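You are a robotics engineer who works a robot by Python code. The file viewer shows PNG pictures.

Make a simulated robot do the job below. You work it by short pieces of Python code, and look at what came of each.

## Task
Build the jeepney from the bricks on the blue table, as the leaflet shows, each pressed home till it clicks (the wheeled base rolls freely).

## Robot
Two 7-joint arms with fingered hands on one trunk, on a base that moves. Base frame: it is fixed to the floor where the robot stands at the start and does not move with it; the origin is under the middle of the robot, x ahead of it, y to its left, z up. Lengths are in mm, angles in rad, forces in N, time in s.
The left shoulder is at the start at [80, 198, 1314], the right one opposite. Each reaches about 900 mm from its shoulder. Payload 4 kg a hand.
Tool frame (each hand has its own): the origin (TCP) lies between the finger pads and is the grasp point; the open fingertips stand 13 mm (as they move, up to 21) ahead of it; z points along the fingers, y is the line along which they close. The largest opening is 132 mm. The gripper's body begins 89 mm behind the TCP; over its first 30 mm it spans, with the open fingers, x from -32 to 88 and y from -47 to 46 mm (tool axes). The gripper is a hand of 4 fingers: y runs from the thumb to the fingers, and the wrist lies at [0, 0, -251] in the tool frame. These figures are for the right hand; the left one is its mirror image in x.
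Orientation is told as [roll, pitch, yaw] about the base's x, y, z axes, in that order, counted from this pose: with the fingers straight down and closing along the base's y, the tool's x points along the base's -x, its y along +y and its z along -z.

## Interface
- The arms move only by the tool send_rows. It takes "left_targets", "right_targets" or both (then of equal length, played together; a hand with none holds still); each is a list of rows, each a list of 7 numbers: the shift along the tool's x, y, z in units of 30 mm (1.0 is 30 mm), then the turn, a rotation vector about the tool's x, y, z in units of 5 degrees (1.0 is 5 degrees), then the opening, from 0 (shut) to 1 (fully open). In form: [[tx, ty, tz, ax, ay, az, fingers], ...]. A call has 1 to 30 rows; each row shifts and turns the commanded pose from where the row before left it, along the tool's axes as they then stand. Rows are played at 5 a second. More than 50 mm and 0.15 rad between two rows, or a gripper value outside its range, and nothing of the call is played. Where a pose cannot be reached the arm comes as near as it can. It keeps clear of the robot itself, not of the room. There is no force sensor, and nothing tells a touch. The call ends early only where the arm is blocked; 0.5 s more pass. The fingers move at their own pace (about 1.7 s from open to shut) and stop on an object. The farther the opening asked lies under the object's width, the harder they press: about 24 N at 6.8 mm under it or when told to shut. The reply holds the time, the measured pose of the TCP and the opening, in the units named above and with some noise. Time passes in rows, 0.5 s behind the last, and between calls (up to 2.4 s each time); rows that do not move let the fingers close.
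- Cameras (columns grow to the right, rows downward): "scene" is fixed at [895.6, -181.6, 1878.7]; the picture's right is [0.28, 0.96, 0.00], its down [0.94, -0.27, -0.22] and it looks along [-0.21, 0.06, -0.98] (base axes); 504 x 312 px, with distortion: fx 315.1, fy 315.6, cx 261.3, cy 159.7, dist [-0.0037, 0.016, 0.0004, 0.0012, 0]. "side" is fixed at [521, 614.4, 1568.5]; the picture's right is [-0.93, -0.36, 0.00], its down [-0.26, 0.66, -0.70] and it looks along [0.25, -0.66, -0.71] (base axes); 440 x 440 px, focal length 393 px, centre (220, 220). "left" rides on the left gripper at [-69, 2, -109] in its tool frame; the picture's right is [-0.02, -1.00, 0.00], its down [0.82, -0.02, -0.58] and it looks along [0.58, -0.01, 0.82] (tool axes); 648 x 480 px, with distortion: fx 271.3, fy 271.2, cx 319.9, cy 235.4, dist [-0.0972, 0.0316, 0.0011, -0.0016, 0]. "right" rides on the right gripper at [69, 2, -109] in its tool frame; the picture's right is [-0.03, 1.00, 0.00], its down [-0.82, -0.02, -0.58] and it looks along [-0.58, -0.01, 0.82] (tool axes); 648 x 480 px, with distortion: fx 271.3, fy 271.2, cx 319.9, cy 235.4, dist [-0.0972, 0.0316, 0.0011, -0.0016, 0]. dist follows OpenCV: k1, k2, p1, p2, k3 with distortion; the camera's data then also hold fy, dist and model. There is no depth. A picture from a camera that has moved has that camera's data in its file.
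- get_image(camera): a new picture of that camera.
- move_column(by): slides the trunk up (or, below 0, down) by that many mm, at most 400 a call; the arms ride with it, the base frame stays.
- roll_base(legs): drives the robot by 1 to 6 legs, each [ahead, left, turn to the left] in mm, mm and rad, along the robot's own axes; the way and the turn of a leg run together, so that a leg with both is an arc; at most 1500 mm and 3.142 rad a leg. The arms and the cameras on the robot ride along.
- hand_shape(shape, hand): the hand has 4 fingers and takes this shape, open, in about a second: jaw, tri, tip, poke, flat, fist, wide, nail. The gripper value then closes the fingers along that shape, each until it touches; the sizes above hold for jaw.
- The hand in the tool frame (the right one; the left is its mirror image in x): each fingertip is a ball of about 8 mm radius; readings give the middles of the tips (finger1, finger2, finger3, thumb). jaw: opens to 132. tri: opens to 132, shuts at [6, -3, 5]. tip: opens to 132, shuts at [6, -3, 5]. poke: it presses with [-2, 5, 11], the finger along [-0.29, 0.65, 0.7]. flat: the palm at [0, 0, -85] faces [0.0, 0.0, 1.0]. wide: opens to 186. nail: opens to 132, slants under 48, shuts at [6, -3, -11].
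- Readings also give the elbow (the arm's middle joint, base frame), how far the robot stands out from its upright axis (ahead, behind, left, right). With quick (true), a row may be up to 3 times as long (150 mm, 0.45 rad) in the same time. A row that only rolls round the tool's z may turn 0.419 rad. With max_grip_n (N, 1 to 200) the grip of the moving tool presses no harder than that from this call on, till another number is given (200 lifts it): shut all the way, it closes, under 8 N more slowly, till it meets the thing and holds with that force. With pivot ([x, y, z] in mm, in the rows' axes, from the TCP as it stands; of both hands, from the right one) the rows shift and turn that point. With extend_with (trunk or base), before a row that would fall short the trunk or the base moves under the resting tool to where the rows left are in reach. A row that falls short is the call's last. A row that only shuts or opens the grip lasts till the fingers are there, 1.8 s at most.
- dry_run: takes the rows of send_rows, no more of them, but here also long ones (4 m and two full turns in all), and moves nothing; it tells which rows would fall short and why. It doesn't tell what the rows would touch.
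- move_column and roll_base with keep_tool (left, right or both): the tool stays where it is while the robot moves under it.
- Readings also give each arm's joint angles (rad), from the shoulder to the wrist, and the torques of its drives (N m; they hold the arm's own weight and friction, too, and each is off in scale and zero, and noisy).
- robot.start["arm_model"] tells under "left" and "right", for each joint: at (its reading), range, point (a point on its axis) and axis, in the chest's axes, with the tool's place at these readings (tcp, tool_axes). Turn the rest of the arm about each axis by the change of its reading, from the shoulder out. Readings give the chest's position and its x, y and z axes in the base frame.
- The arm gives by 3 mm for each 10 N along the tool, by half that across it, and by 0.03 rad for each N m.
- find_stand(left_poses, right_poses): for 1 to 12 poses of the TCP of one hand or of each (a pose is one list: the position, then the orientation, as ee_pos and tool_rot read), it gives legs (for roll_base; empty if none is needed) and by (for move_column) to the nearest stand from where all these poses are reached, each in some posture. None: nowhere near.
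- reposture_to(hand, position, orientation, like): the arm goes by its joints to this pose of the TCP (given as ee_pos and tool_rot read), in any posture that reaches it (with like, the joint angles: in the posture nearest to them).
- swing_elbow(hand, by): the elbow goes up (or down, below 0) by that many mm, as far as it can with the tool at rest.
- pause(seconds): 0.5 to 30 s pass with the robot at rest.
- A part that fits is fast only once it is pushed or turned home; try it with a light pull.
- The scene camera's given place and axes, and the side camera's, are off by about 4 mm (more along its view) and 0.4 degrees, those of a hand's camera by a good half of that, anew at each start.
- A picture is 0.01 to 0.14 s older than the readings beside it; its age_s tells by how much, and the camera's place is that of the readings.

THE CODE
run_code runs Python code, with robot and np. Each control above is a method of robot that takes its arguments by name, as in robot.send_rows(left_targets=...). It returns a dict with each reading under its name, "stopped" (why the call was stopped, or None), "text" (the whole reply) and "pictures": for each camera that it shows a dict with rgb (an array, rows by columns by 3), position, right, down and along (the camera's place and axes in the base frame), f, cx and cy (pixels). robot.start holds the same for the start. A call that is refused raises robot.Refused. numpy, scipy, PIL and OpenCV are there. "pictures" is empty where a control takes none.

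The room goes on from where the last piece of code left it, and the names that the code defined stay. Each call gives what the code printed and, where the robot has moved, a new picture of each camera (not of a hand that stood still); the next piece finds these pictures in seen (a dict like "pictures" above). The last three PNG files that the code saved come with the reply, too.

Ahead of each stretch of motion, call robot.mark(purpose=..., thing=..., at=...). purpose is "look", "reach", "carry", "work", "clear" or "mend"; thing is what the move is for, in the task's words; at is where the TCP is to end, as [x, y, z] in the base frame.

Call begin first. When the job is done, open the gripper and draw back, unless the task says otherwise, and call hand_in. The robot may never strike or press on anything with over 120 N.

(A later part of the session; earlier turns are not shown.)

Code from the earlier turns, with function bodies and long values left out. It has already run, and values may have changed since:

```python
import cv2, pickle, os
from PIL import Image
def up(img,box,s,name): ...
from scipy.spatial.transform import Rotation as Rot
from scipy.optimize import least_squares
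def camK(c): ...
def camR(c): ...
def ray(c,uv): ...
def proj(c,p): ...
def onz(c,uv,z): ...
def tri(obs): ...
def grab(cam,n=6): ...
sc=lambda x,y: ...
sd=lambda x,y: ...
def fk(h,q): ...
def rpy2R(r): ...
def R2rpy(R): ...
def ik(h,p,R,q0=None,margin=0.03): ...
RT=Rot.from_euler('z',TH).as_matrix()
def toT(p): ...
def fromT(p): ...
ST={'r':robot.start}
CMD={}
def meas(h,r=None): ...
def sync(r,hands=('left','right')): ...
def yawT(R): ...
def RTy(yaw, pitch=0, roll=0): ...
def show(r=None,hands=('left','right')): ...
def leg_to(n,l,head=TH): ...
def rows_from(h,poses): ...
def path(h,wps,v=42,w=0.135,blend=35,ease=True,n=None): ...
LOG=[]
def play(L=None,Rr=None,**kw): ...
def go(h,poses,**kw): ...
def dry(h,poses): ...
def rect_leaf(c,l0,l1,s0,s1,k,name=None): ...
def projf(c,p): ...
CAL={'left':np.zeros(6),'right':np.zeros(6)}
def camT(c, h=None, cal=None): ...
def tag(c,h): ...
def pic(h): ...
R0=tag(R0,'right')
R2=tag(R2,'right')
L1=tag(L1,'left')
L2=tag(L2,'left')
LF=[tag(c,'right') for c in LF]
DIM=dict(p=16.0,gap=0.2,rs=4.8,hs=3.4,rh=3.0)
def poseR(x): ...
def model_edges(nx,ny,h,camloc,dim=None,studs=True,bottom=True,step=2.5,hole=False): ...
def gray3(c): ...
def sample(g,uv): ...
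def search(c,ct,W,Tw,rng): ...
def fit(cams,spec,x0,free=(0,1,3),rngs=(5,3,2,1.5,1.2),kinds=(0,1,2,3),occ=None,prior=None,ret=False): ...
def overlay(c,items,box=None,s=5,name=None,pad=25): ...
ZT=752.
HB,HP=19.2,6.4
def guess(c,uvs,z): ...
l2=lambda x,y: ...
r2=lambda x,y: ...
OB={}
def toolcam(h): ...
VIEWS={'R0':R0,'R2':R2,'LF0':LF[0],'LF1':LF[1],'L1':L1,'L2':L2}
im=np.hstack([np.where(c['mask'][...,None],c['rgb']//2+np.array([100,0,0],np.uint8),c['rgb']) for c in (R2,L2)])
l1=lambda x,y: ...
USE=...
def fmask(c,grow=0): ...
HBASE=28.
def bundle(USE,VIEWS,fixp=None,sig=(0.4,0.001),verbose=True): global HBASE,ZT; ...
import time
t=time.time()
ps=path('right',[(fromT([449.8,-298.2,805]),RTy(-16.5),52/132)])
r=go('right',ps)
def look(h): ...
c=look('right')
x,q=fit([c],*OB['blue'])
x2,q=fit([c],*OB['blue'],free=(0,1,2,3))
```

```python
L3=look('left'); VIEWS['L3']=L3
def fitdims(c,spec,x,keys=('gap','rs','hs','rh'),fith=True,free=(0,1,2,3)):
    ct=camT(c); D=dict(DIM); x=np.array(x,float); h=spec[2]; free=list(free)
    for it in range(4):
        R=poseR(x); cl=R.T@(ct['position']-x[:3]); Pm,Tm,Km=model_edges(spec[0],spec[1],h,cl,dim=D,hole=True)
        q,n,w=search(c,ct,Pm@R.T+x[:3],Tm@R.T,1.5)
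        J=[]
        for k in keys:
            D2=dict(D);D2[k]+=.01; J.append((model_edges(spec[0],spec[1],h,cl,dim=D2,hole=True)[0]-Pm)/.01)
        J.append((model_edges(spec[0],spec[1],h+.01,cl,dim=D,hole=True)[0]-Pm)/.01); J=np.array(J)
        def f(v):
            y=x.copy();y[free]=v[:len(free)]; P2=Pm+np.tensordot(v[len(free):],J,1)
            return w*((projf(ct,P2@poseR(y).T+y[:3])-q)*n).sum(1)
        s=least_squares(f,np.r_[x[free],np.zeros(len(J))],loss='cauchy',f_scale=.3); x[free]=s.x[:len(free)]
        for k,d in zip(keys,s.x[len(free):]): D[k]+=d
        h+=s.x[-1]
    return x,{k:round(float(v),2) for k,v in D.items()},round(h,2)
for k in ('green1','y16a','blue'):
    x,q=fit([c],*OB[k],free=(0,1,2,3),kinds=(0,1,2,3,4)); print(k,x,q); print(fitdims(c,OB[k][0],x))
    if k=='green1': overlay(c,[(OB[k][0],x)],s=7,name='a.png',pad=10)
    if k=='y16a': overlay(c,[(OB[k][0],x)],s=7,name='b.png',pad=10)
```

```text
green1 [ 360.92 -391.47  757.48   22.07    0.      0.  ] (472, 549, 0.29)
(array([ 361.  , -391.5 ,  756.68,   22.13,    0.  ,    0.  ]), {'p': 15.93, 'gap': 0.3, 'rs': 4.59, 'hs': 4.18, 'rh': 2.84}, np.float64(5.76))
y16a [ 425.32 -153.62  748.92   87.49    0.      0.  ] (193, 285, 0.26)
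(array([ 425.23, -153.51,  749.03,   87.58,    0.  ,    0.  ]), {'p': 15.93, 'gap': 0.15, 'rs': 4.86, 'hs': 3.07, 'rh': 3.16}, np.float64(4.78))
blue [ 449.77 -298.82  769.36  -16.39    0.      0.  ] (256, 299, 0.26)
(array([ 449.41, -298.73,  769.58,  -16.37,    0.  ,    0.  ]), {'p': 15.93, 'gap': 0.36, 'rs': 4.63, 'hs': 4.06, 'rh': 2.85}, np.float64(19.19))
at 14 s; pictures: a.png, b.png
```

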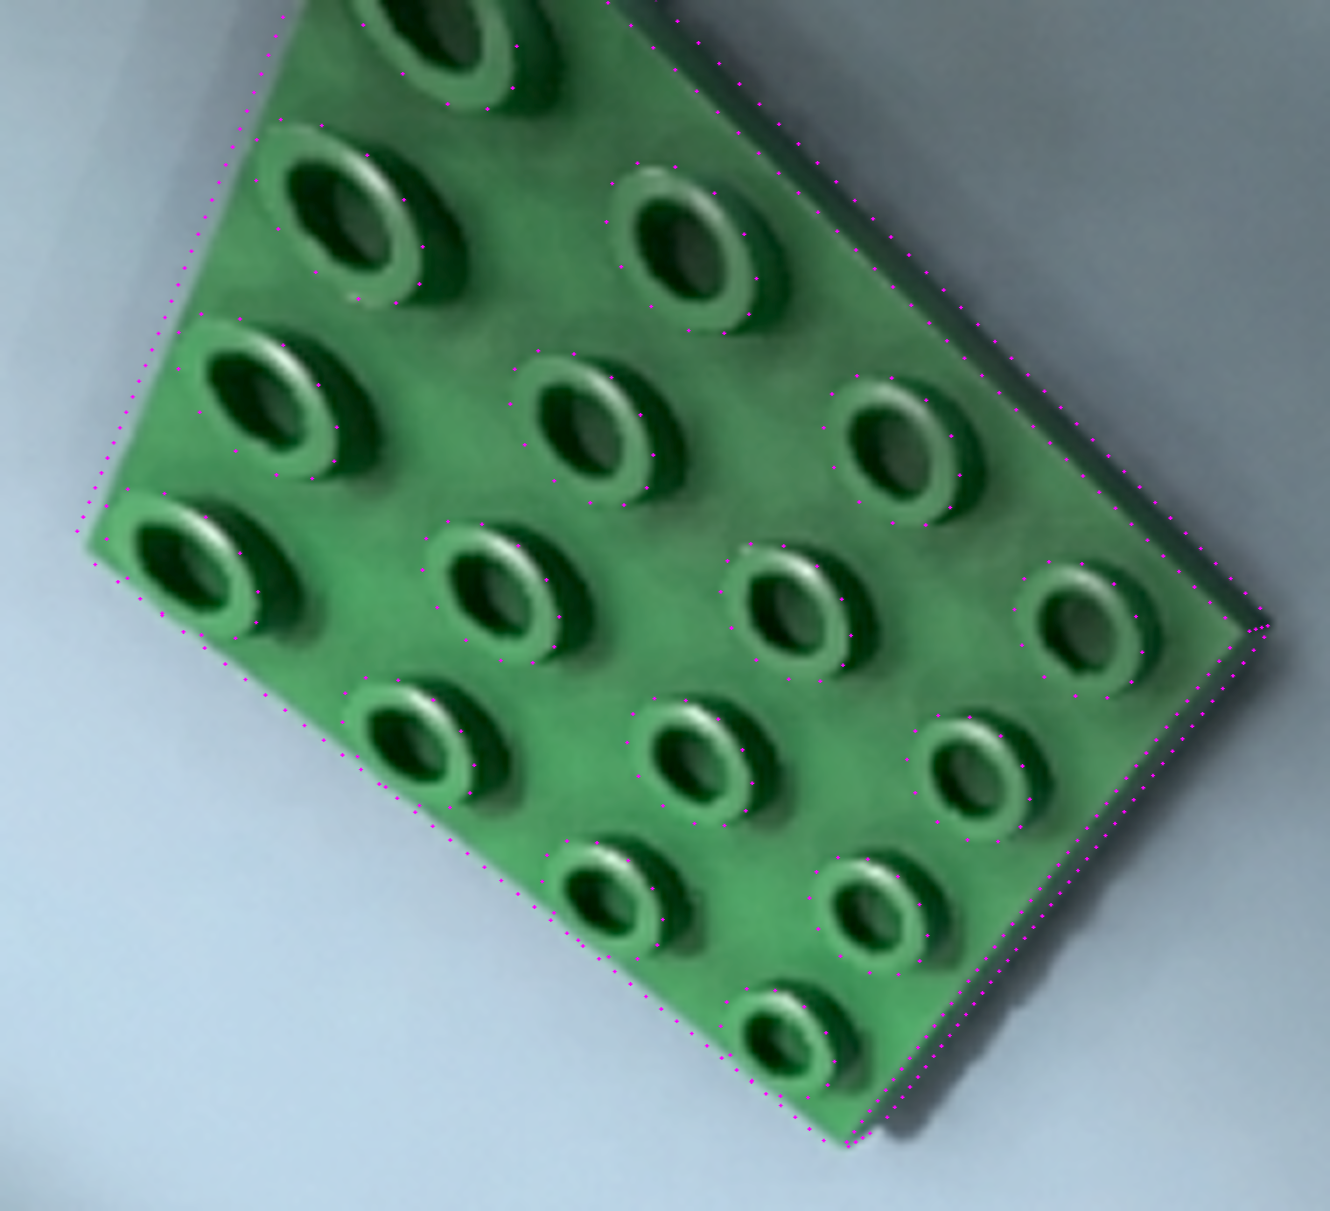

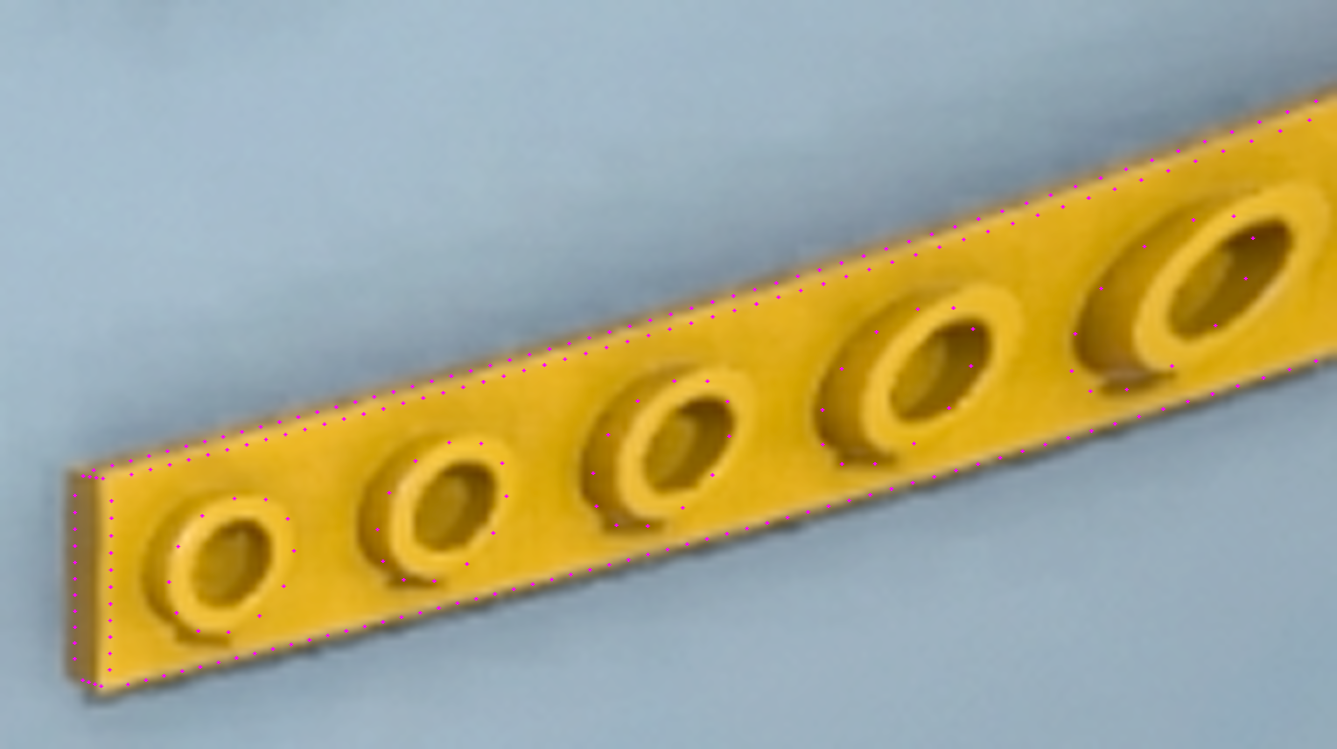

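```python
DIM.update(p=16.0,gap=0.3,rs=4.65,hs=4.3,rh=2.87)
ZT=750.
for k in OB: OB[k][1][2]=ZT+(30 if k=='base' else OB[k][0][2])
OB['y16a'][1][:2]=[422.5,-158]
USE['blue'].append('b1');USE['green1'].append('b1');USE['y16a'].append('b1')
for k in ('brown','y24','orange'): USE[k].append('L3')
import functools
def bundle(USE,VIEWS,fixp=None,sig=(0.4,0.001),verbose=True):
    global ZT,HBASE
    names=list(USE); vs=sorted({v for u in USE.values() for v in u}); obs=[]
    for k in names:
        for v in USE[k]:
            x,q,o=fit([VIEWS[v]],*OB[k],free=(0,1,2,3),kinds=(0,3,4) if k.startswith('base') else (0,1,2,3,4),rngs=(3,2,1.5,1.0),ret=True,prior={2:0.3})
            obs.append((k,v)+o[0][1:])
    p0=DIM['p']
    z0=np.r_[ZT,1.0,HBASE,CAL['left'],CAL['right'],np.concatenate([OB[k][1][[0,1,3]] for k in names]),np.zeros(6*len(vs))]
    no=15+3*len(names)
    def f(z):
        r=[];cts={}
        for i,v in enumerate(vs):
            c=VIEWS[v]; k=(z[3:9] if c['hand']=='left' else z[9:15])+z[no+6*i:no+6*i+6]; cts[v]=camT(c,cal=k)
        for k,v,Pm,q,n,w,Km in obs:
            i=names.index(k); o=z[15+3*i:18+3*i]; hh=z[2] if k.startswith('base') else OB[k][0][2]*z[1]
            W=(Pm*z[1])@poseR([0,0,0,o[2],0,0]).T+[o[0],o[1],z[0]+hh]
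            r.append(0.6*w*((projf(cts[v],W)-q)*n).sum(1))
        r=np.concatenate(r); r=np.sign(r)*np.sqrt(0.09*np.log1p(r*r/0.09))*1.6
        sg=np.r_[[2.]*3,[.004]*3]
        return np.r_[r,z[3:9]/sg,z[9:15]/sg,z[no:]/np.tile(np.r_[[sig[0]]*3,[sig[1]]*3],len(vs)),[(z[1]*p0-fixp)*1e3] if fixp else []]
    s=least_squares(f,z0,x_scale='jac',max_nfev=20); z=s.x; sd=np.sqrt(np.diag(np.linalg.pinv(s.jac.T@s.jac)))
    if verbose: print('ZT',z[0].round(2),sd[0].round(2),'pitch',(z[1]*p0).round(3),(sd[1]*p0).round(3),'hbase',z[2].round(2),sd[2].round(2),'\nL',z[3:6],np.degrees(z[6:9]),sd[3:6],'\nR',z[9:12],np.degrees(z[12:15]),sd[9:12],'cost',s.cost)
    ZT=z[0];HBASE=z[2];CAL['left']=z[3:9];CAL['right']=z[9:15]
    for i,k in enumerate(names):
        o=z[15+3*i:18+3*i]; OB[k][1]=np.array([o[0],o[1],ZT+(HBASE if k.startswith('base') else OB[k][0][2]),o[2],0,0])
    return z
z=bundle(USE,VIEWS); z=bundle(USE,VIEWS)
for k in ('blue','base','green1','y16a'): print(k,OB[k][1][:4])
for k in ('green1','y16a','blue'): print(fitdims(c,*OB[k]))
# fingertip balls as a check on the mount
def tipov(c,s=5,name='a.png',box=(170,130,480,300)):
    ct=camT(c); im=cv2.resize(c['rgb'][box[1]:box[3],box[0]:box[2]],None,fx=s,fy=s,interpolation=cv2.INTER_CUBIC); im=(255*(im/255.)**0.6).astype(np.uint8)
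    for t in c['tips']:
        x=c['tcp']+c['Rt']@np.array(t); d=x-ct['position']; d/=np.linalg.norm(d); e1=np.cross(d,[0,1,0.01]);e1/=np.linalg.norm(e1);e2=np.cross(d,e1)
        a=np.linspace(0,6.283,40)[:,None]
        for p in (projf(ct,x+8*(np.cos(a)*e1+np.sin(a)*e2))-box[:2]+.5)*s-.5: cv2.circle(im,(int(p[0]),int(p[1])),1,(255,0,0),-1)
    Image.fromarray(im).save(name)
tipov(c)
```

```text
ZT 748.81 1.13 pitch 15.972 0.025 hbase 30.87 0.33 
L [-0.22  0.19 -0.39] [ 0.04  0.12 -0.11] [1.36 1.1  1.4 ] 
R [0.07 0.32 0.5 ] [-0.03 -0.29 -0.17] [1.44 1.07 1.08] cost 432.1897746643922
ZT 748.83 1.13 pitch 15.971 0.025 hbase 30.57 0.32 
L [ 0.42  0.25 -0.07] [-0.06  0.1  -0.12] [1.36 1.1  1.4 ] 
R [0.37 0.45 0.53] [-0.   -0.3  -0.14] [1.44 1.07 1.08] cost 439.49336571891405
blue [ 451.29 -298.98  768.03  -16.43]
base [  70.04 -346.75  779.4   -90.91]
green1 [ 362.51 -392.01  755.23   22.04]
y16a [ 424.94 -157.83  755.23   87.57]
(array([ 362.42, -392.31,  755.49,   22.06,    0.  ,    0.  ]), {'p': 16.0, 'gap': 0.31, 'rs': 4.61, 'hs': 4.2, 'rh': 2.85}, np.float64(5.79))
(array([ 424.91, -158.14,  755.69,   87.56,    0.  ,    0.  ]), {'p': 16.0, 'gap': 0.2, 'rs': 4.59, 'hs': 4.2, 'rh': 2.93}, np.float64(4.95))
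(array([ 451.27, -299.23,  768.42,  -16.42,    0.  ,    0.  ]), {'p': 16.0, 'gap': 0.37, 'rs': 4.65, 'hs': 4.06, 'rh': 2.86}, np.float64(19.21))
at 14 s; pictures: a.png
```

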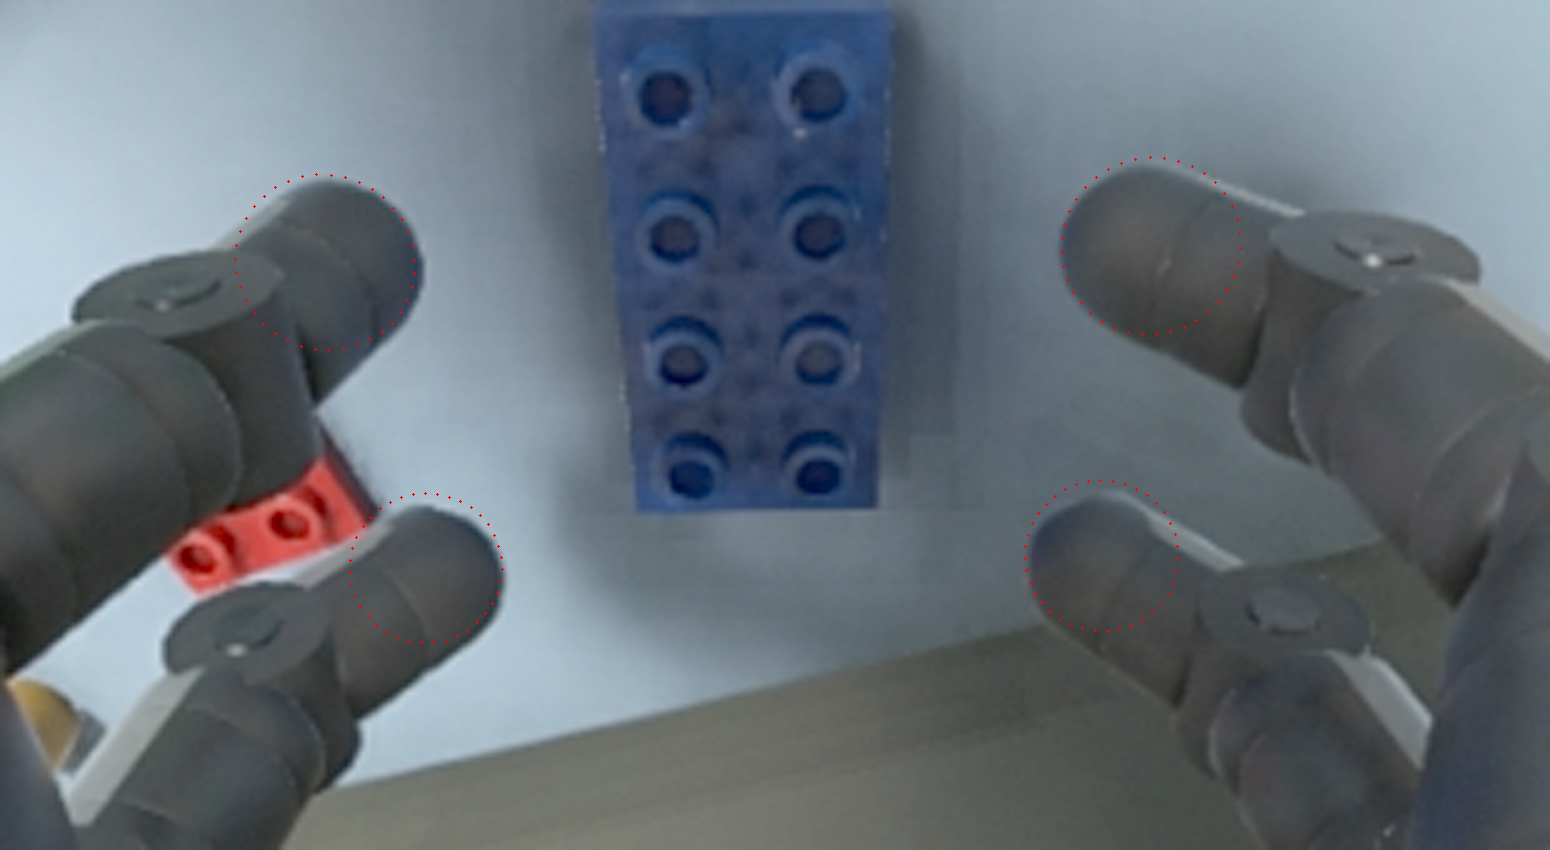

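```python
DIM.update(hs=4.2,rs=4.62)
def hold(h,g,n=1): return [(CMD[h][0],CMD[h][1],g)]*n
def inhand(c,x):
    # brick pose in the tool frame
    return c['Rt'].T@(x[:3]-c['tcp']), c['Rt'].T@poseR(x)
def fromhand(c,ph):
    R=c['Rt']@ph[1]; e=np.degrees(Rot.from_matrix(R).as_euler('xyz')); return np.r_[c['tcp']+c['Rt']@ph[0],e[2],e[0],e[1]]
ALLK=(0,1,2,3,4)
robot.mark(purpose='reach',thing='blue 2x4 brick',at=fromT([451,-299,768]).tolist())
ps=path('right',[(fromT([450.3,-299.2,768.3]),RTy(-16.4),46/132)],v=20)
r=go('right',ps+[(ps[-1][0],ps[-1][1],0.0)]); show(hands=['right']); print(r['right_fingertips'])
c=look('right'); x,q=fit([c],*OB['blue'],free=range(6),kinds=ALLK); print(x,q); ph=inhand(c,x); print(ph[0])
overlay(c,[(OB['blue'][0],x)],s=6,name='a.png',pad=40);
```

```text
t 16.4 stopped None
right T [ 450.7 -299.6  767.3] rpyT [ -0.23   0.06 -16.5 ] w 26.9 dev [ 0.4 -0.4 -1. ] [-0.2   0.12 -0.1 ] q [-0.431, 0.836, 0.157, 0.496, 2.574, 1.801, 1.723]
[[18.6, 20.6, 4.9], [-18.0, 20.7, 4.8], [-18.4, -20.9, 4.6], [17.3, -20.3, 4.9]]
[ 452.62 -298.01  768.63  -17.35   -0.55    0.11] (228, 299, 0.18)
[-1.43  2.05 -1.34]
at 16 s; pictures: scene, right, side, a.png
```

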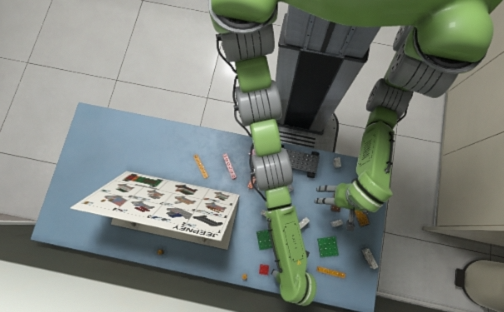

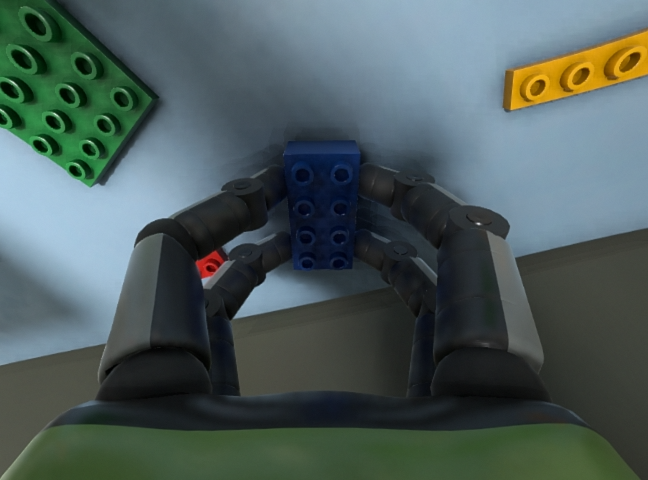

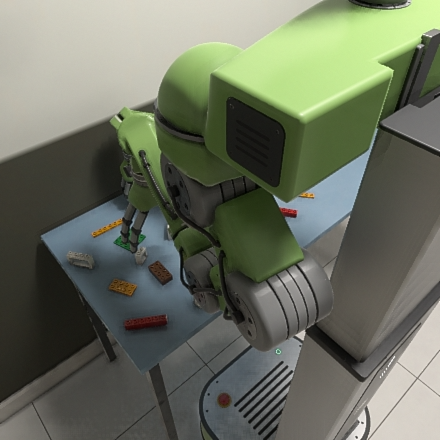

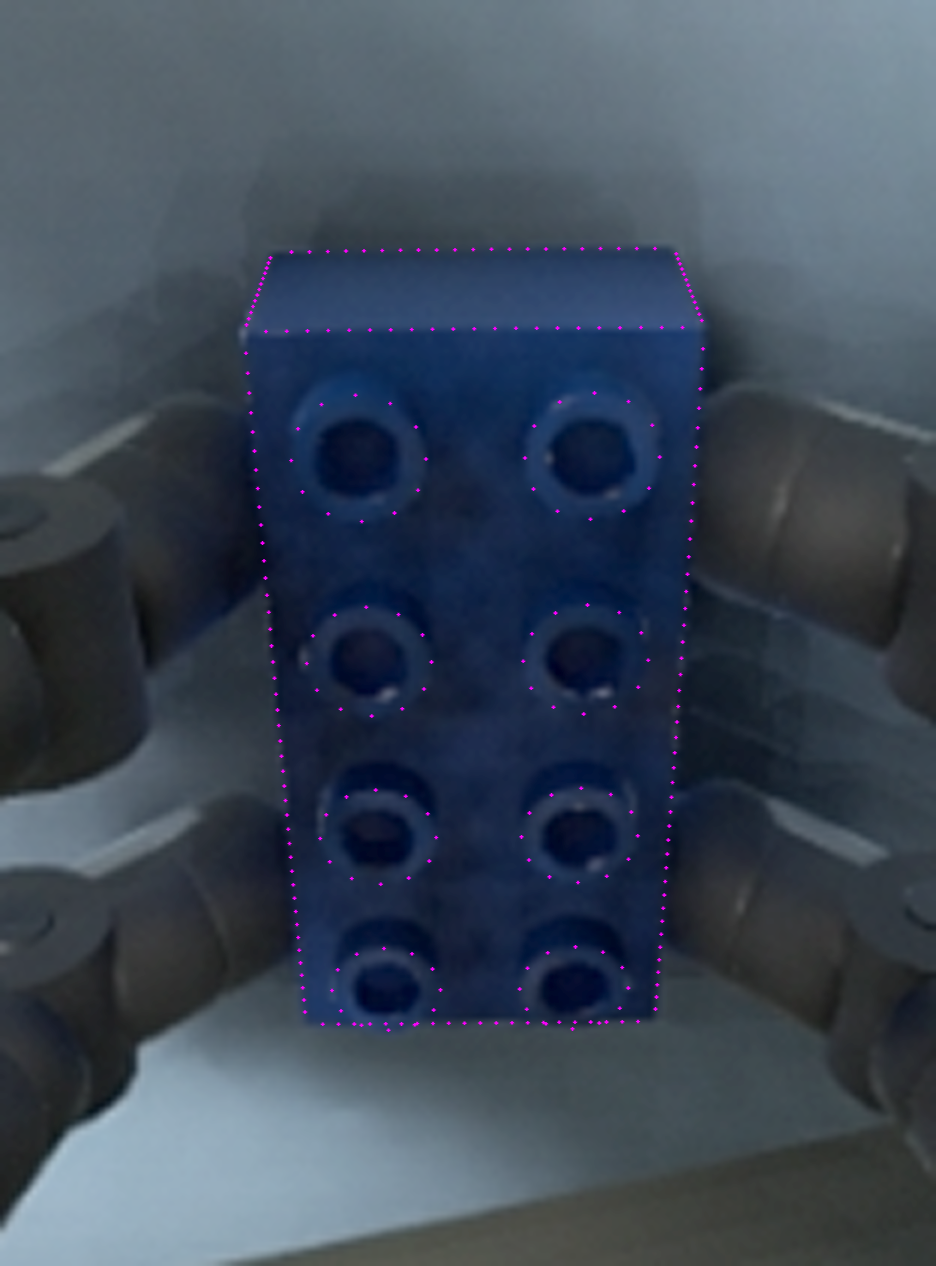

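```python
CAR=OB['base'][1].copy()
H1=HB;H2=HB+HP;H3=H2+2*HB;H4=H3+HP;H5=H4+HB
# slot: spec, car x, car y, top height over the base, yaw relative to the car
SLOT={'blue':((4,2,HB),32,0,H1,90),'grey':((2,2,HB),64,0,H1,0),'redN':((6,1,HB),-32,-24,H1,0),'redF':((6,1,HB),-32,24,H1,0),
'lampN':((0,0,HB),72,-24,H1,0),'lampF':((0,0,HB),72,24,H1,0),'y24':((4,2,HP),32,0,H2,90),'redplate':((2,2,HP),64,0,H2,0),
'y16N':((6,1,HP),-32,-24,H2,0),'y16F':((6,1,HP),-32,24,H2,0),'wind':((4,1,2*HB),40,0,H3,90),
'WN':((4,1,2*HB),-48,-24,H3,0),'WF':((4,1,2*HB),-48,24,H3,0),'wN':((2,1,2*HB),0,-24,H3,0),'wF':((2,1,2*HB),0,24,H3,0),
'greenR':((4,4,HP),-48,0,H4,0),'greenF':((4,4,HP),16,0,H4,0),'brown':((4,2,HB),-32,0,H5,0),'orange':((4,1,HB),40,0,H5,90)}
def slotpose(k,car=None,dz=0,flip=0):
    car=CAR if car is None else car; sp,a,b,h,y=SLOT[k]
    R=poseR(car)@Rot.from_euler('z',np.radians(y+flip)).as_matrix(); e=np.degrees(Rot.from_matrix(R).as_euler('xyz'))
    return np.r_[car[:3]+poseR(car)@[a,b,h+dz],e[2],e[0],e[1]]
def tool_for(x,ph):
    R=poseR(x)@ph[1].T; return fromT(x[:3]-R@ph[0]), RT@R
x,q=fit([c],OB['blue'][0],np.r_[x[:4],0,0],free=(0,1,2,3),kinds=ALLK); PH=inhand(c,x); print(x,PH[0])
p,R=tool_for(slotpose('blue',dz=9.5),PH); print(toT(p),yawT(R))
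a=toT(CMD['right'][0]); b=toT(p)
psR=path('right',[(fromT([a[0]-10,a[1],838]),None,0),(fromT([b[0]+25,b[1]+5,842]),R,0),(p,R,0)],blend=45)
xb=OB['redB'][1]
psL=path('left',[(fromT([xb[0],xb[1],835]),RTy(xb[3]+180),40/132)],n=len(psR)-3)
print(dry('right',psR),dry('left',psL))
robot.mark(purpose='carry',thing='blue 2x4 brick',at=p.tolist())
r=play(psL,psR); show()
c=look('right'); cl=look('left')
```

```text
[ 452.62 -298.    768.64  -17.23    0.      0.  ] [-1.43  2.06 -1.35]
[  68.1  -380.81  806.76] [-0.23  0.06 -0.18]
every row is in reach
right fingertips at the last pose, as now bent (base frame): [[677.0, -2.0, 802.0], [709.0, -19.0, 802.0], [689.0, -56.0, 802.0], [658.0, -38.0, 802.0]] left hand would fall short: row 6, 7, 8, 9, 10 (row 6: the arm would meet the robot's body; short by 14.0 mm and 0.087 rad; the last pose is in reach with the trunk moved by 50.0 mm; with extend_with the robot looks for a place from which the rows are in reach)
left fingertips at the last pose, as now bent (base frame): [[824.0, 305.0, 830.0], [793.0, 286.0, 830.0], [869.0, 159.0, 830.0], [900.0, 178.0, 830.0]]
t 18.8 stopped None
left T [ 133.7 -126.6  866.6] rpyT [-0.23  0.   33.58] w 72.0 dev [ 42.2 -54.6  31.6] [ -0.16  -0.17 -25.41] q [0.099, -1.049, 1.262, 1.815, 1.963, 2.738, -2.26]
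right T [ 289.1 -333.8  840.7] rpyT [-0.34  0.06 -9.45] w 26.8 dev [221.   47.   33.9] [-0.11  0.01 -9.27] q [-0.517, -0.141, 1.035, 1.058, 2.108, 2.555, 1.218]
at 19 s; pictures: scene, right, left, side
```

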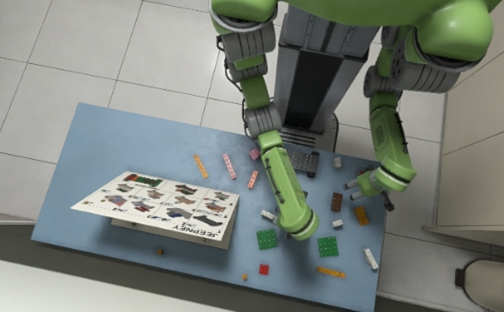

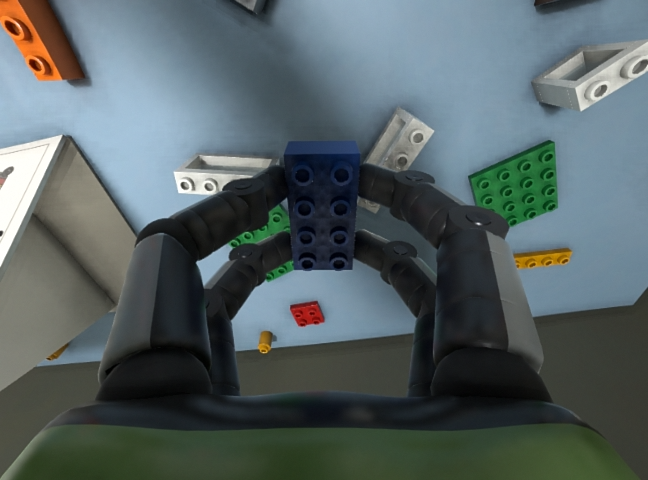

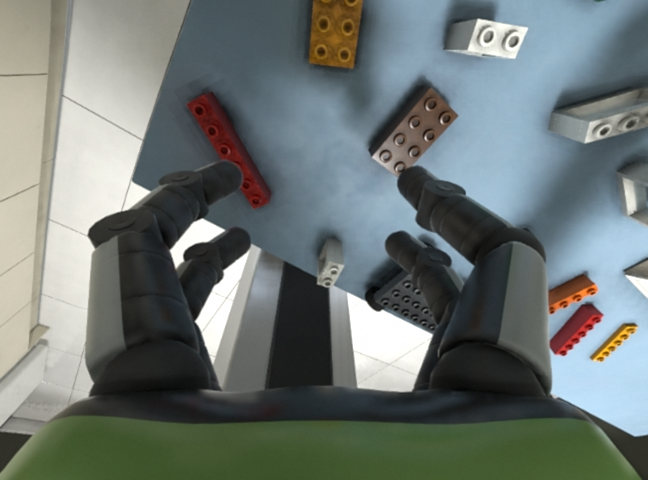

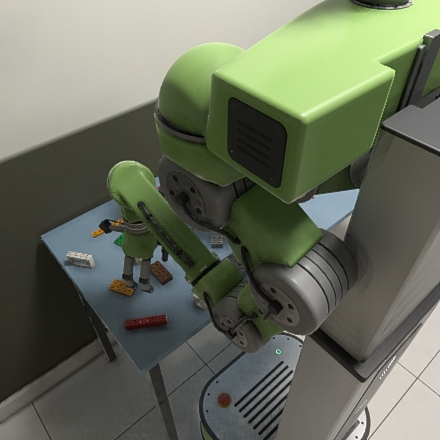

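```python
print(r['text']); print([k for k in r.keys()])
for h,ps in (('left',psL),('right',psR)):
    print(h,[toT(p[0]).round(1).tolist() for p in ps[4:7]],[yawT(p[1])[2].round(1) for p in ps[4:7]])
    d=robot.dry_run(**{h+'_targets':[[0,0,0,0,0,0,0.0]]}); print(d)
    for i in (5,):
        print((ps[i][0]+np.array(r[h+'_fingertips'])@ps[i][1].T).round(1))
    p,R=meas(h); print((p+np.array(r[h+'_fingertips'])@R.T).round(1))
```

```text
clock: 18.8
left_ee_pos: [858.7, 164.5, 866.6]
left_tool_rot: [-0.004, 0.0, 0.098]
left_gripper_width: 72.0
left_shape: jaw
left_fingertips: [[-17.5, 43.3, 5.3], [18.3, 44.1, 4.8], [17.6, -44.0, 5.0], [-18.2, -43.7, 5.3]]
left_joint angles: [0.099, -1.049, 1.262, 1.815, 1.963, 2.738, -2.26]
left_joint torques: [0.42, -0.59, 11.05, 8.48, -0.06, 0.02, -0.14]
left_elbow: [590.5, 277.5, 1017.4]
left hand out of reach, approached as far as the arm can: row 6 (row 6: the arm would meet the robot's body; short by 15.0 mm and 0.087 rad)
right_ee_pos: [898.8, -91.4, 840.7]
right_tool_rot: [-0.006, 0.001, -0.653]
right_gripper_width: 26.8
right_shape: jaw
right_fingertips: [[18.6, 20.6, 4.9], [-18.0, 20.7, 4.8], [-17.6, -19.8, 4.7], [17.3, -20.3, 4.9]]
right_joint angles: [-0.517, -0.141, 1.035, 1.058, 2.108, 2.555, 1.218]
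right_joint torques: [-0.44, 11.49, 12.78, 6.66, 0.11, 0.12, -0.01]
right_elbow: [602.5, -95.4, 1013.2]
left joints allow a turn about the tool's z of: [0.873, -5.236]
right joints allow a turn about the tool's z of: [1.92, -4.538]
trunk travel left (down, up): [-663.0, 177.0]
robot x, y, heading: [495.3, 109.7, -0.492]
stands out: [510.0, 275.0, 293.0, 290.0]
chest position: [497.5, 111.9, 1256.2]
chest axes: [[0.8814, -0.4724, -0.0012], [0.4724, 0.8814, -0.0006], [0.0013, -0.0001, 1.0]]
['stopped', 'text', 'clock', 'left_ee_pos', 'left_tool_rot', 'left_gripper_width', 'left_shape', 'left_fingertips', 'left_joint angles', 'left_joint torques', 'left_elbow', 'left hand out of reach, approached as far as the arm can', 'right_ee_pos', 'right_tool_rot', 'right_gripper_width', 'right_shape', 'right_fingertips', 'right_joint angles', 'right_joint torques', 'right_elbow', "left joints allow a turn about the tool's z of", "right joints allow a turn about the tool's z of", 'trunk travel left (down, up)', 'robot x, y, heading', 'stands out', 'chest position', 'chest axes', 'pictures']
left [[140.5, -129.0, 869.2], [128.3, -114.8, 860.7], [116.0, -100.5, 852.1]] [np.float64(31.3), np.float64(38.2), np.float64(45.2)]
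{'stopped': None, 'text': 'every row is in reach\nleft fingertips at the last pose, as now bent (base frame): [[875.0, 209.0, 862.0], [839.0, 206.0, 862.0], [847.0, 118.0, 862.0], [883.0, 121.0, 862.0]]', 'every row is in reach': '', 'left fingertips at the last pose, as now bent (base frame)': [[875.0, 209.0, 862.0], [839.0, 206.0, 862.0], [847.0, 118.0, 862.0], [883.0, 121.0, 862.0]], 'pictures': {}}
[[869.  223.2 855.4]
 [833.6 217.6 855.9]
 [850.  131.  855.7]
 [885.2 137.7 855.4]]
[[871.9 209.3 861.1]
 [836.2 206.6 861.6]
 [845.5 119.  861.8]
 [881.1 122.8 861.5]]
right [[328.5, -323.9, 839.3], [288.8, -332.6, 839.7], [249.1, -341.4, 840.2]] [np.float64(-11.2), np.float64(-9.3), np.float64(-7.5)]
{'stopped': None, 'text': 'every row is in reach\nright fingertips at the last pose, as now bent (base frame): [[899.0, -62.0, 835.0], [927.0, -84.0, 835.0], [902.0, -117.0, 835.0], [874.0, -95.0, 835.0]]', 'every row is in reach': '', 'right fingertips at the last pose, as now bent (base frame)': [[899.0, -62.0, 835.0], [927.0, -84.0, 835.0], [902.0, -117.0, 835.0], [874.0, -95.0, 835.0]], 'pictures': {}}
[[ 896.8  -62.5  834.8]
 [ 926.   -84.6  834.9]
 [ 901.1 -116.6  835.1]
 [ 873.   -95.9  834.9]]
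[[ 896.5  -63.8  835.7]
 [ 925.7  -85.9  835.8]
 [ 900.7 -117.8  836.1]
 [ 872.7  -97.   835.9]]
at 19 s; pictures: scene, side
```

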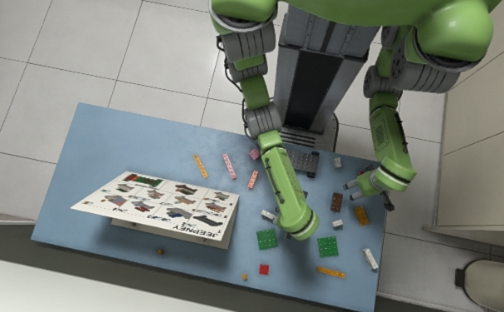

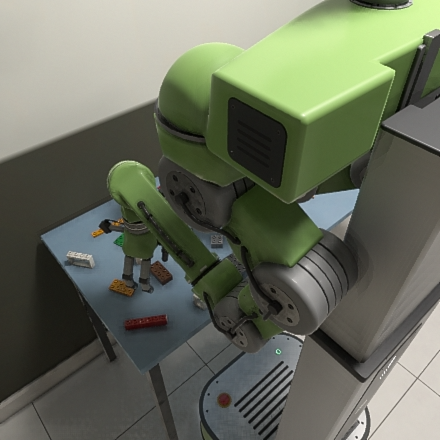

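```python
CMD['right']=list(psR[5]); p,R=meas('left'); CMD['left']=[p,R,psL[5][2]]
def play(L=None,Rr=None,check=True,**kw):
    seq={h:list(x) for h,x in (('left',L),('right',Rr)) if x}
    N=max(len(x) for x in seq.values())
    for h in seq: seq[h]+= [seq[h][-1]]*(N-len(seq[h]))
    for i in range(0,N,30):
        a={h+'_targets':rows_from(h,x[i:i+30]) for h,x in seq.items()}
        if check:
            d=robot.dry_run(**a)['text']
            if 'fall short' in d: raise RuntimeError(d)
        r=robot.send_rows(**a,**kw); ST['r']=r
        for h,x in seq.items(): CMD[h]=list(x[i:i+30][-1])
        LOG.append((r['clock'],{k:v for k,v in r.items() if k!='pictures'},{h:list(CMD[h]) for h in CMD}))
        if r['stopped'] or 'out of reach' in r['text']:
            for h in seq: CMD[h][:2]=meas(h,r)
            print('STOPPED',r['text']); break
    return r
def reach(h,pT,yaw,dzt=0,pitch=0,roll=0,full=False):
    ps=path(h,[(fromT(np.array(pT,float)-[0,0,dzt]),RTy(yaw,pitch,roll),None)],ease=False)
    t=dry(h,ps).split('\n')[0]
    return t if full else ('ok' if 'every row' in t else 'X')
for dzt in (0,60,120):
    print('trunk +',dzt)
    for h,pts in (('right',[((70,-380),0),((70,-410),90),((46,-315),90),((46,-418),0),((94,-315),90)]),('left',[((46,-300),90),((94,-300),90),((46,-346),90),((70,-380),180),((70,-380),0),((90,-71),60),((50,-190),0)])):
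        for (n,l),yw in pts:
            print('  ',h,n,l,yw,[reach(h,[n,l,z],yw-(1 if yw==180 else 0),dzt) for z in (770,810,850,890,920)])
```

```text
trunk + 0
   right 70 -380 0 ['ok', 'ok', 'ok', 'ok', 'X']
   right 70 -410 90 ['ok', 'ok', 'ok', 'ok', 'X']
   right 46 -315 90 ['ok', 'ok', 'ok', 'ok', 'X']
   right 46 -418 0 ['ok', 'ok', 'ok', 'X', 'X']
   right 94 -315 90 ['ok', 'ok', 'ok', 'ok', 'X']
   left 46 -300 90 ['ok', 'ok', 'ok', 'ok', 'X']
   left 94 -300 90 ['ok', 'ok', 'ok', 'ok', 'X']
   left 46 -346 90 ['ok', 'ok', 'ok', 'ok', 'X']
   left 70 -380 180 ['X', 'X', 'X', 'X', 'X']
   left 70 -380 0 ['X', 'X', 'X', 'X', 'X']
   left 90 -71 60 ['X', 'X', 'X', 'X', 'X']
   left 50 -190 0 ['ok', 'ok', 'ok', 'X', 'X']
trunk + 60
   right 70 -380 0 ['ok', 'ok', 'ok', 'ok', 'ok']
   right 70 -410 90 ['ok', 'ok', 'ok', 'ok', 'ok']
   right 46 -315 90 ['ok', 'ok', 'ok', 'ok', 'ok']
   right 46 -418 0 ['ok', 'ok', 'ok', 'ok', 'ok']
   right 94 -315 90 ['ok', 'ok', 'ok', 'ok', 'ok']
   left 46 -300 90 ['ok', 'ok', 'ok', 'ok', 'ok']
   left 94 -300 90 ['ok', 'ok', 'ok', 'ok', 'ok']
   left 46 -346 90 ['ok', 'ok', 'ok', 'ok', 'ok']
   left 70 -380 180 ['X', 'X', 'X', 'X', 'X']
   left 70 -380 0 ['X', 'X', 'X', 'X', 'X']
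   left 90 -71 60 ['X', 'X', 'X', 'X', 'X']
   left 50 -190 0 ['ok', 'ok', 'ok', 'ok', 'ok']
trunk + 120
   right 70 -380 0 ['ok', 'ok', 'ok', 'ok', 'ok']
   right 70 -410 90 ['ok', 'ok', 'ok', 'ok', 'ok']
   right 46 -315 90 ['ok', 'ok', 'ok', 'ok', 'ok']
   right 46 -418 0 ['ok', 'ok', 'ok', 'ok', 'ok']
   right 94 -315 90 ['ok', 'ok', 'ok', 'ok', 'ok']
   left 46 -300 90 ['ok', 'ok', 'ok', 'ok', 'ok']
   left 94 -300 90 ['ok', 'ok', 'ok', 'ok', 'ok']
   left 46 -346 90 ['ok', 'ok', 'ok', 'ok', 'ok']
   left 70 -380 180 ['ok', 'ok', 'X', 'X', 'X']
   left 70 -380 0 ['ok', 'ok', 'X', 'X', 'X']
   left 90 -71 60 ['X', 'X', 'X', 'X', 'X']
   left 50 -190 0 ['ok', 'ok', 'ok', 'ok', 'ok']
at 19 s; pictures: scene, side
```

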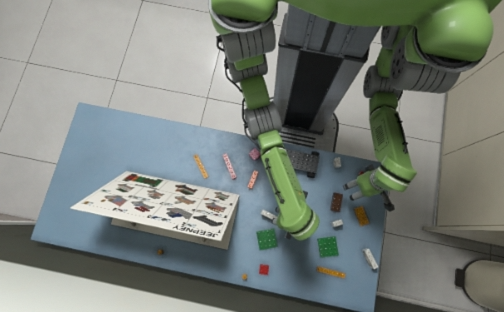

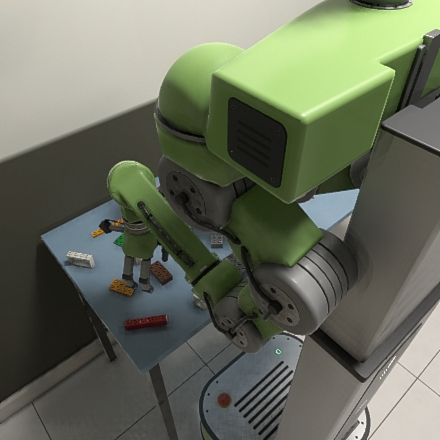

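```python
print(reach('left',[90,-71,768],60,full=True))
print(reach('left',[90,-71,768],60,120,full=True))
print(reach('left',[70,-380,810],0,full=True))
for dn in (0,20,40,60,80): print(dn,[reach('left',[90+dn,-71,z],60) for z in (768,800,835)])
for dl in (20,40,60,80): print('l',dl,[reach('left',[90,-71-dl,z],60) for z in (768,800,835)])
for pt in (10,20): print('pitch',pt,[reach('left',[90,-71,z],60,pitch=pt) for z in (768,800,835)])
```

```text
left hand would fall short: row 1, 2, 3, 4 (row 1: the arm would meet the robot's body; short by 27.0 mm and 0.105 rad; the last pose is in reach with the trunk moved by 150.0 mm; with extend_with the robot looks for a place from which the rows are in reach)
left hand would fall short: row 1, 2, 3, 4, 5, 6 (row 1: the arm would meet the robot's body; short by 33.0 mm and 0.07 rad; the last pose is in reach with the trunk moved by 50.0 mm; with extend_with the robot looks for a place from which the rows are in reach)
left hand would fall short: row 7 (row 7: the arm would meet the other arm; short by 19.0 mm and 0.035 rad; the last pose is in reach with the trunk moved by 100.0 mm; with extend_with the robot looks for a place from which the rows are in reach)
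0 ['X', 'X', 'X']
20 ['X', 'X', 'X']
40 ['X', 'X', 'X']
60 ['X', 'X', 'X']
80 ['X', 'X', 'X']
l 20 ['X', 'X', 'X']
l 40 ['X', 'X', 'X']
l 60 ['X', 'X', 'X']
l 80 ['ok', 'ok', 'ok']
pitch 10 ['X', 'X', 'X']
pitch 20 ['X', 'X', 'X']
at 19 s; pictures: scene, side
```

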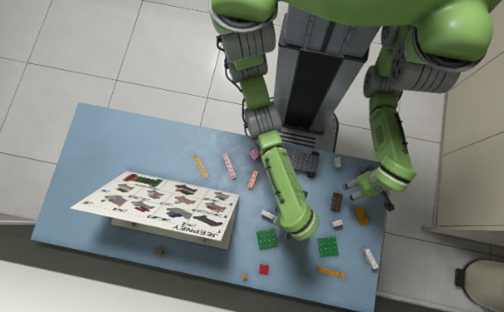

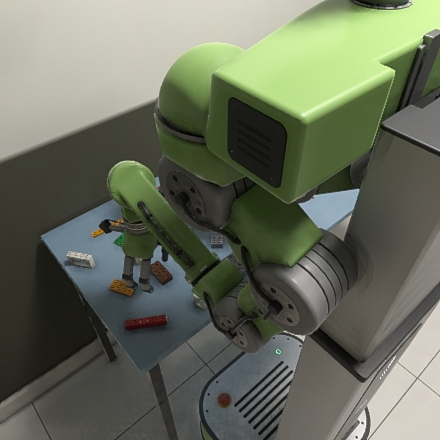

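```python
c=look('right'); x,q=fit([c],OB['blue'][0],fromhand(c,PH),free=range(6),kinds=ALLK); print(x,q,inhand(c,x)[0])
VIEWS['L4']=cl; VIEWS['b3']=c
p,R=tool_for(slotpose('blue',dz=9.5),PH); b=toT(p)
robot.mark(purpose='carry',thing='blue 2x4 brick',at=p.tolist())
r=go('right',path('right',[(fromT([b[0]+25,b[1]+5,838]),R,0),(p,R,0)],blend=45)); show()
c=look('right')
def occ_boxes(items):
    def occ(ct,W):
        out=np.zeros(len(W),bool)
        for sp,x in items:
            R=poseR(x); o=R.T@(ct['position']-x[:3]); Q=(W-x[:3])@R; d=o-Q
            a=max(sp[0],1)*8+.3; b=max(sp[1],1)*8+.3
            for lo,hi in ((np.array([-a,-b,-sp[2]-.5]),np.array([a,b,.5])),(np.array([-a+3,-b+3,0]),np.array([a-3,b-3,4.6]))):
                with np.errstate(divide='ignore',invalid='ignore'):
                    t1=(lo-Q)/d;t2=(hi-Q)/d
                tn=np.minimum(t1,t2).max(1);tf=np.maximum(t1,t2).min(1)
                out|=(tf>np.maximum(tn,0))&(tf>0.002)
        return out
    return occ
xb,q=fit([c],OB['blue'][0],fromhand(c,PH),free=range(6),kinds=ALLK); print('brick',xb,q,inhand(c,xb)[0])
BS=OB['base'][0]
car,q=fit([c],BS,CAR,kinds=(0,3,4),occ=occ_boxes([(OB['blue'][0],xb)]),rngs=(3,2,1.5,1.2)); print('car',car,q)
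car2,q=fit([c],BS,car,free=range(6),kinds=(0,3,4),occ=occ_boxes([(OB['blue'][0],xb)]),rngs=(2,1.5,1.2)); print('car',car2,q)
overlay(c,[(OB['blue'][0],xb),(BS,car2)],s=4,name='a.png');
```

```text
[ 289.04 -332.48  839.7   -10.63   -0.49   12.58] (140, 299, 0.37) [0.25 1.34 0.99]
t 21.5 stopped None
left T [ 134.2 -126.4  866.4] rpyT [-0.23  0.   33.58] w 72.1 dev [ 0.6  0.2 -0.2] [0. 0. 0.] q [0.098, -1.035, 1.244, 1.822, 1.955, 2.747, -2.269]
right T [  69. -379.  806.] rpyT [-0.17  0.11 -0.23] w 26.8 dev [ 0.9  1.8 -0.8] [ 0.06  0.06 -0.05] q [-0.826, -0.888, 1.0, 1.803, 2.173, 2.477, 1.429]
brick [  68.69 -377.51  807.36   -1.12   -0.52    3.94] (159, 299, 0.36) [ 0.36  1.45 -1.36]
car [  69.69 -346.53  779.4   -91.88    0.      0.  ] (250, 1140, 0.46)
car [  69.75 -346.53  779.51  -91.86    0.67    0.05] (247, 1140, 0.42)
at 22 s; pictures: scene, right, side, a.png
```

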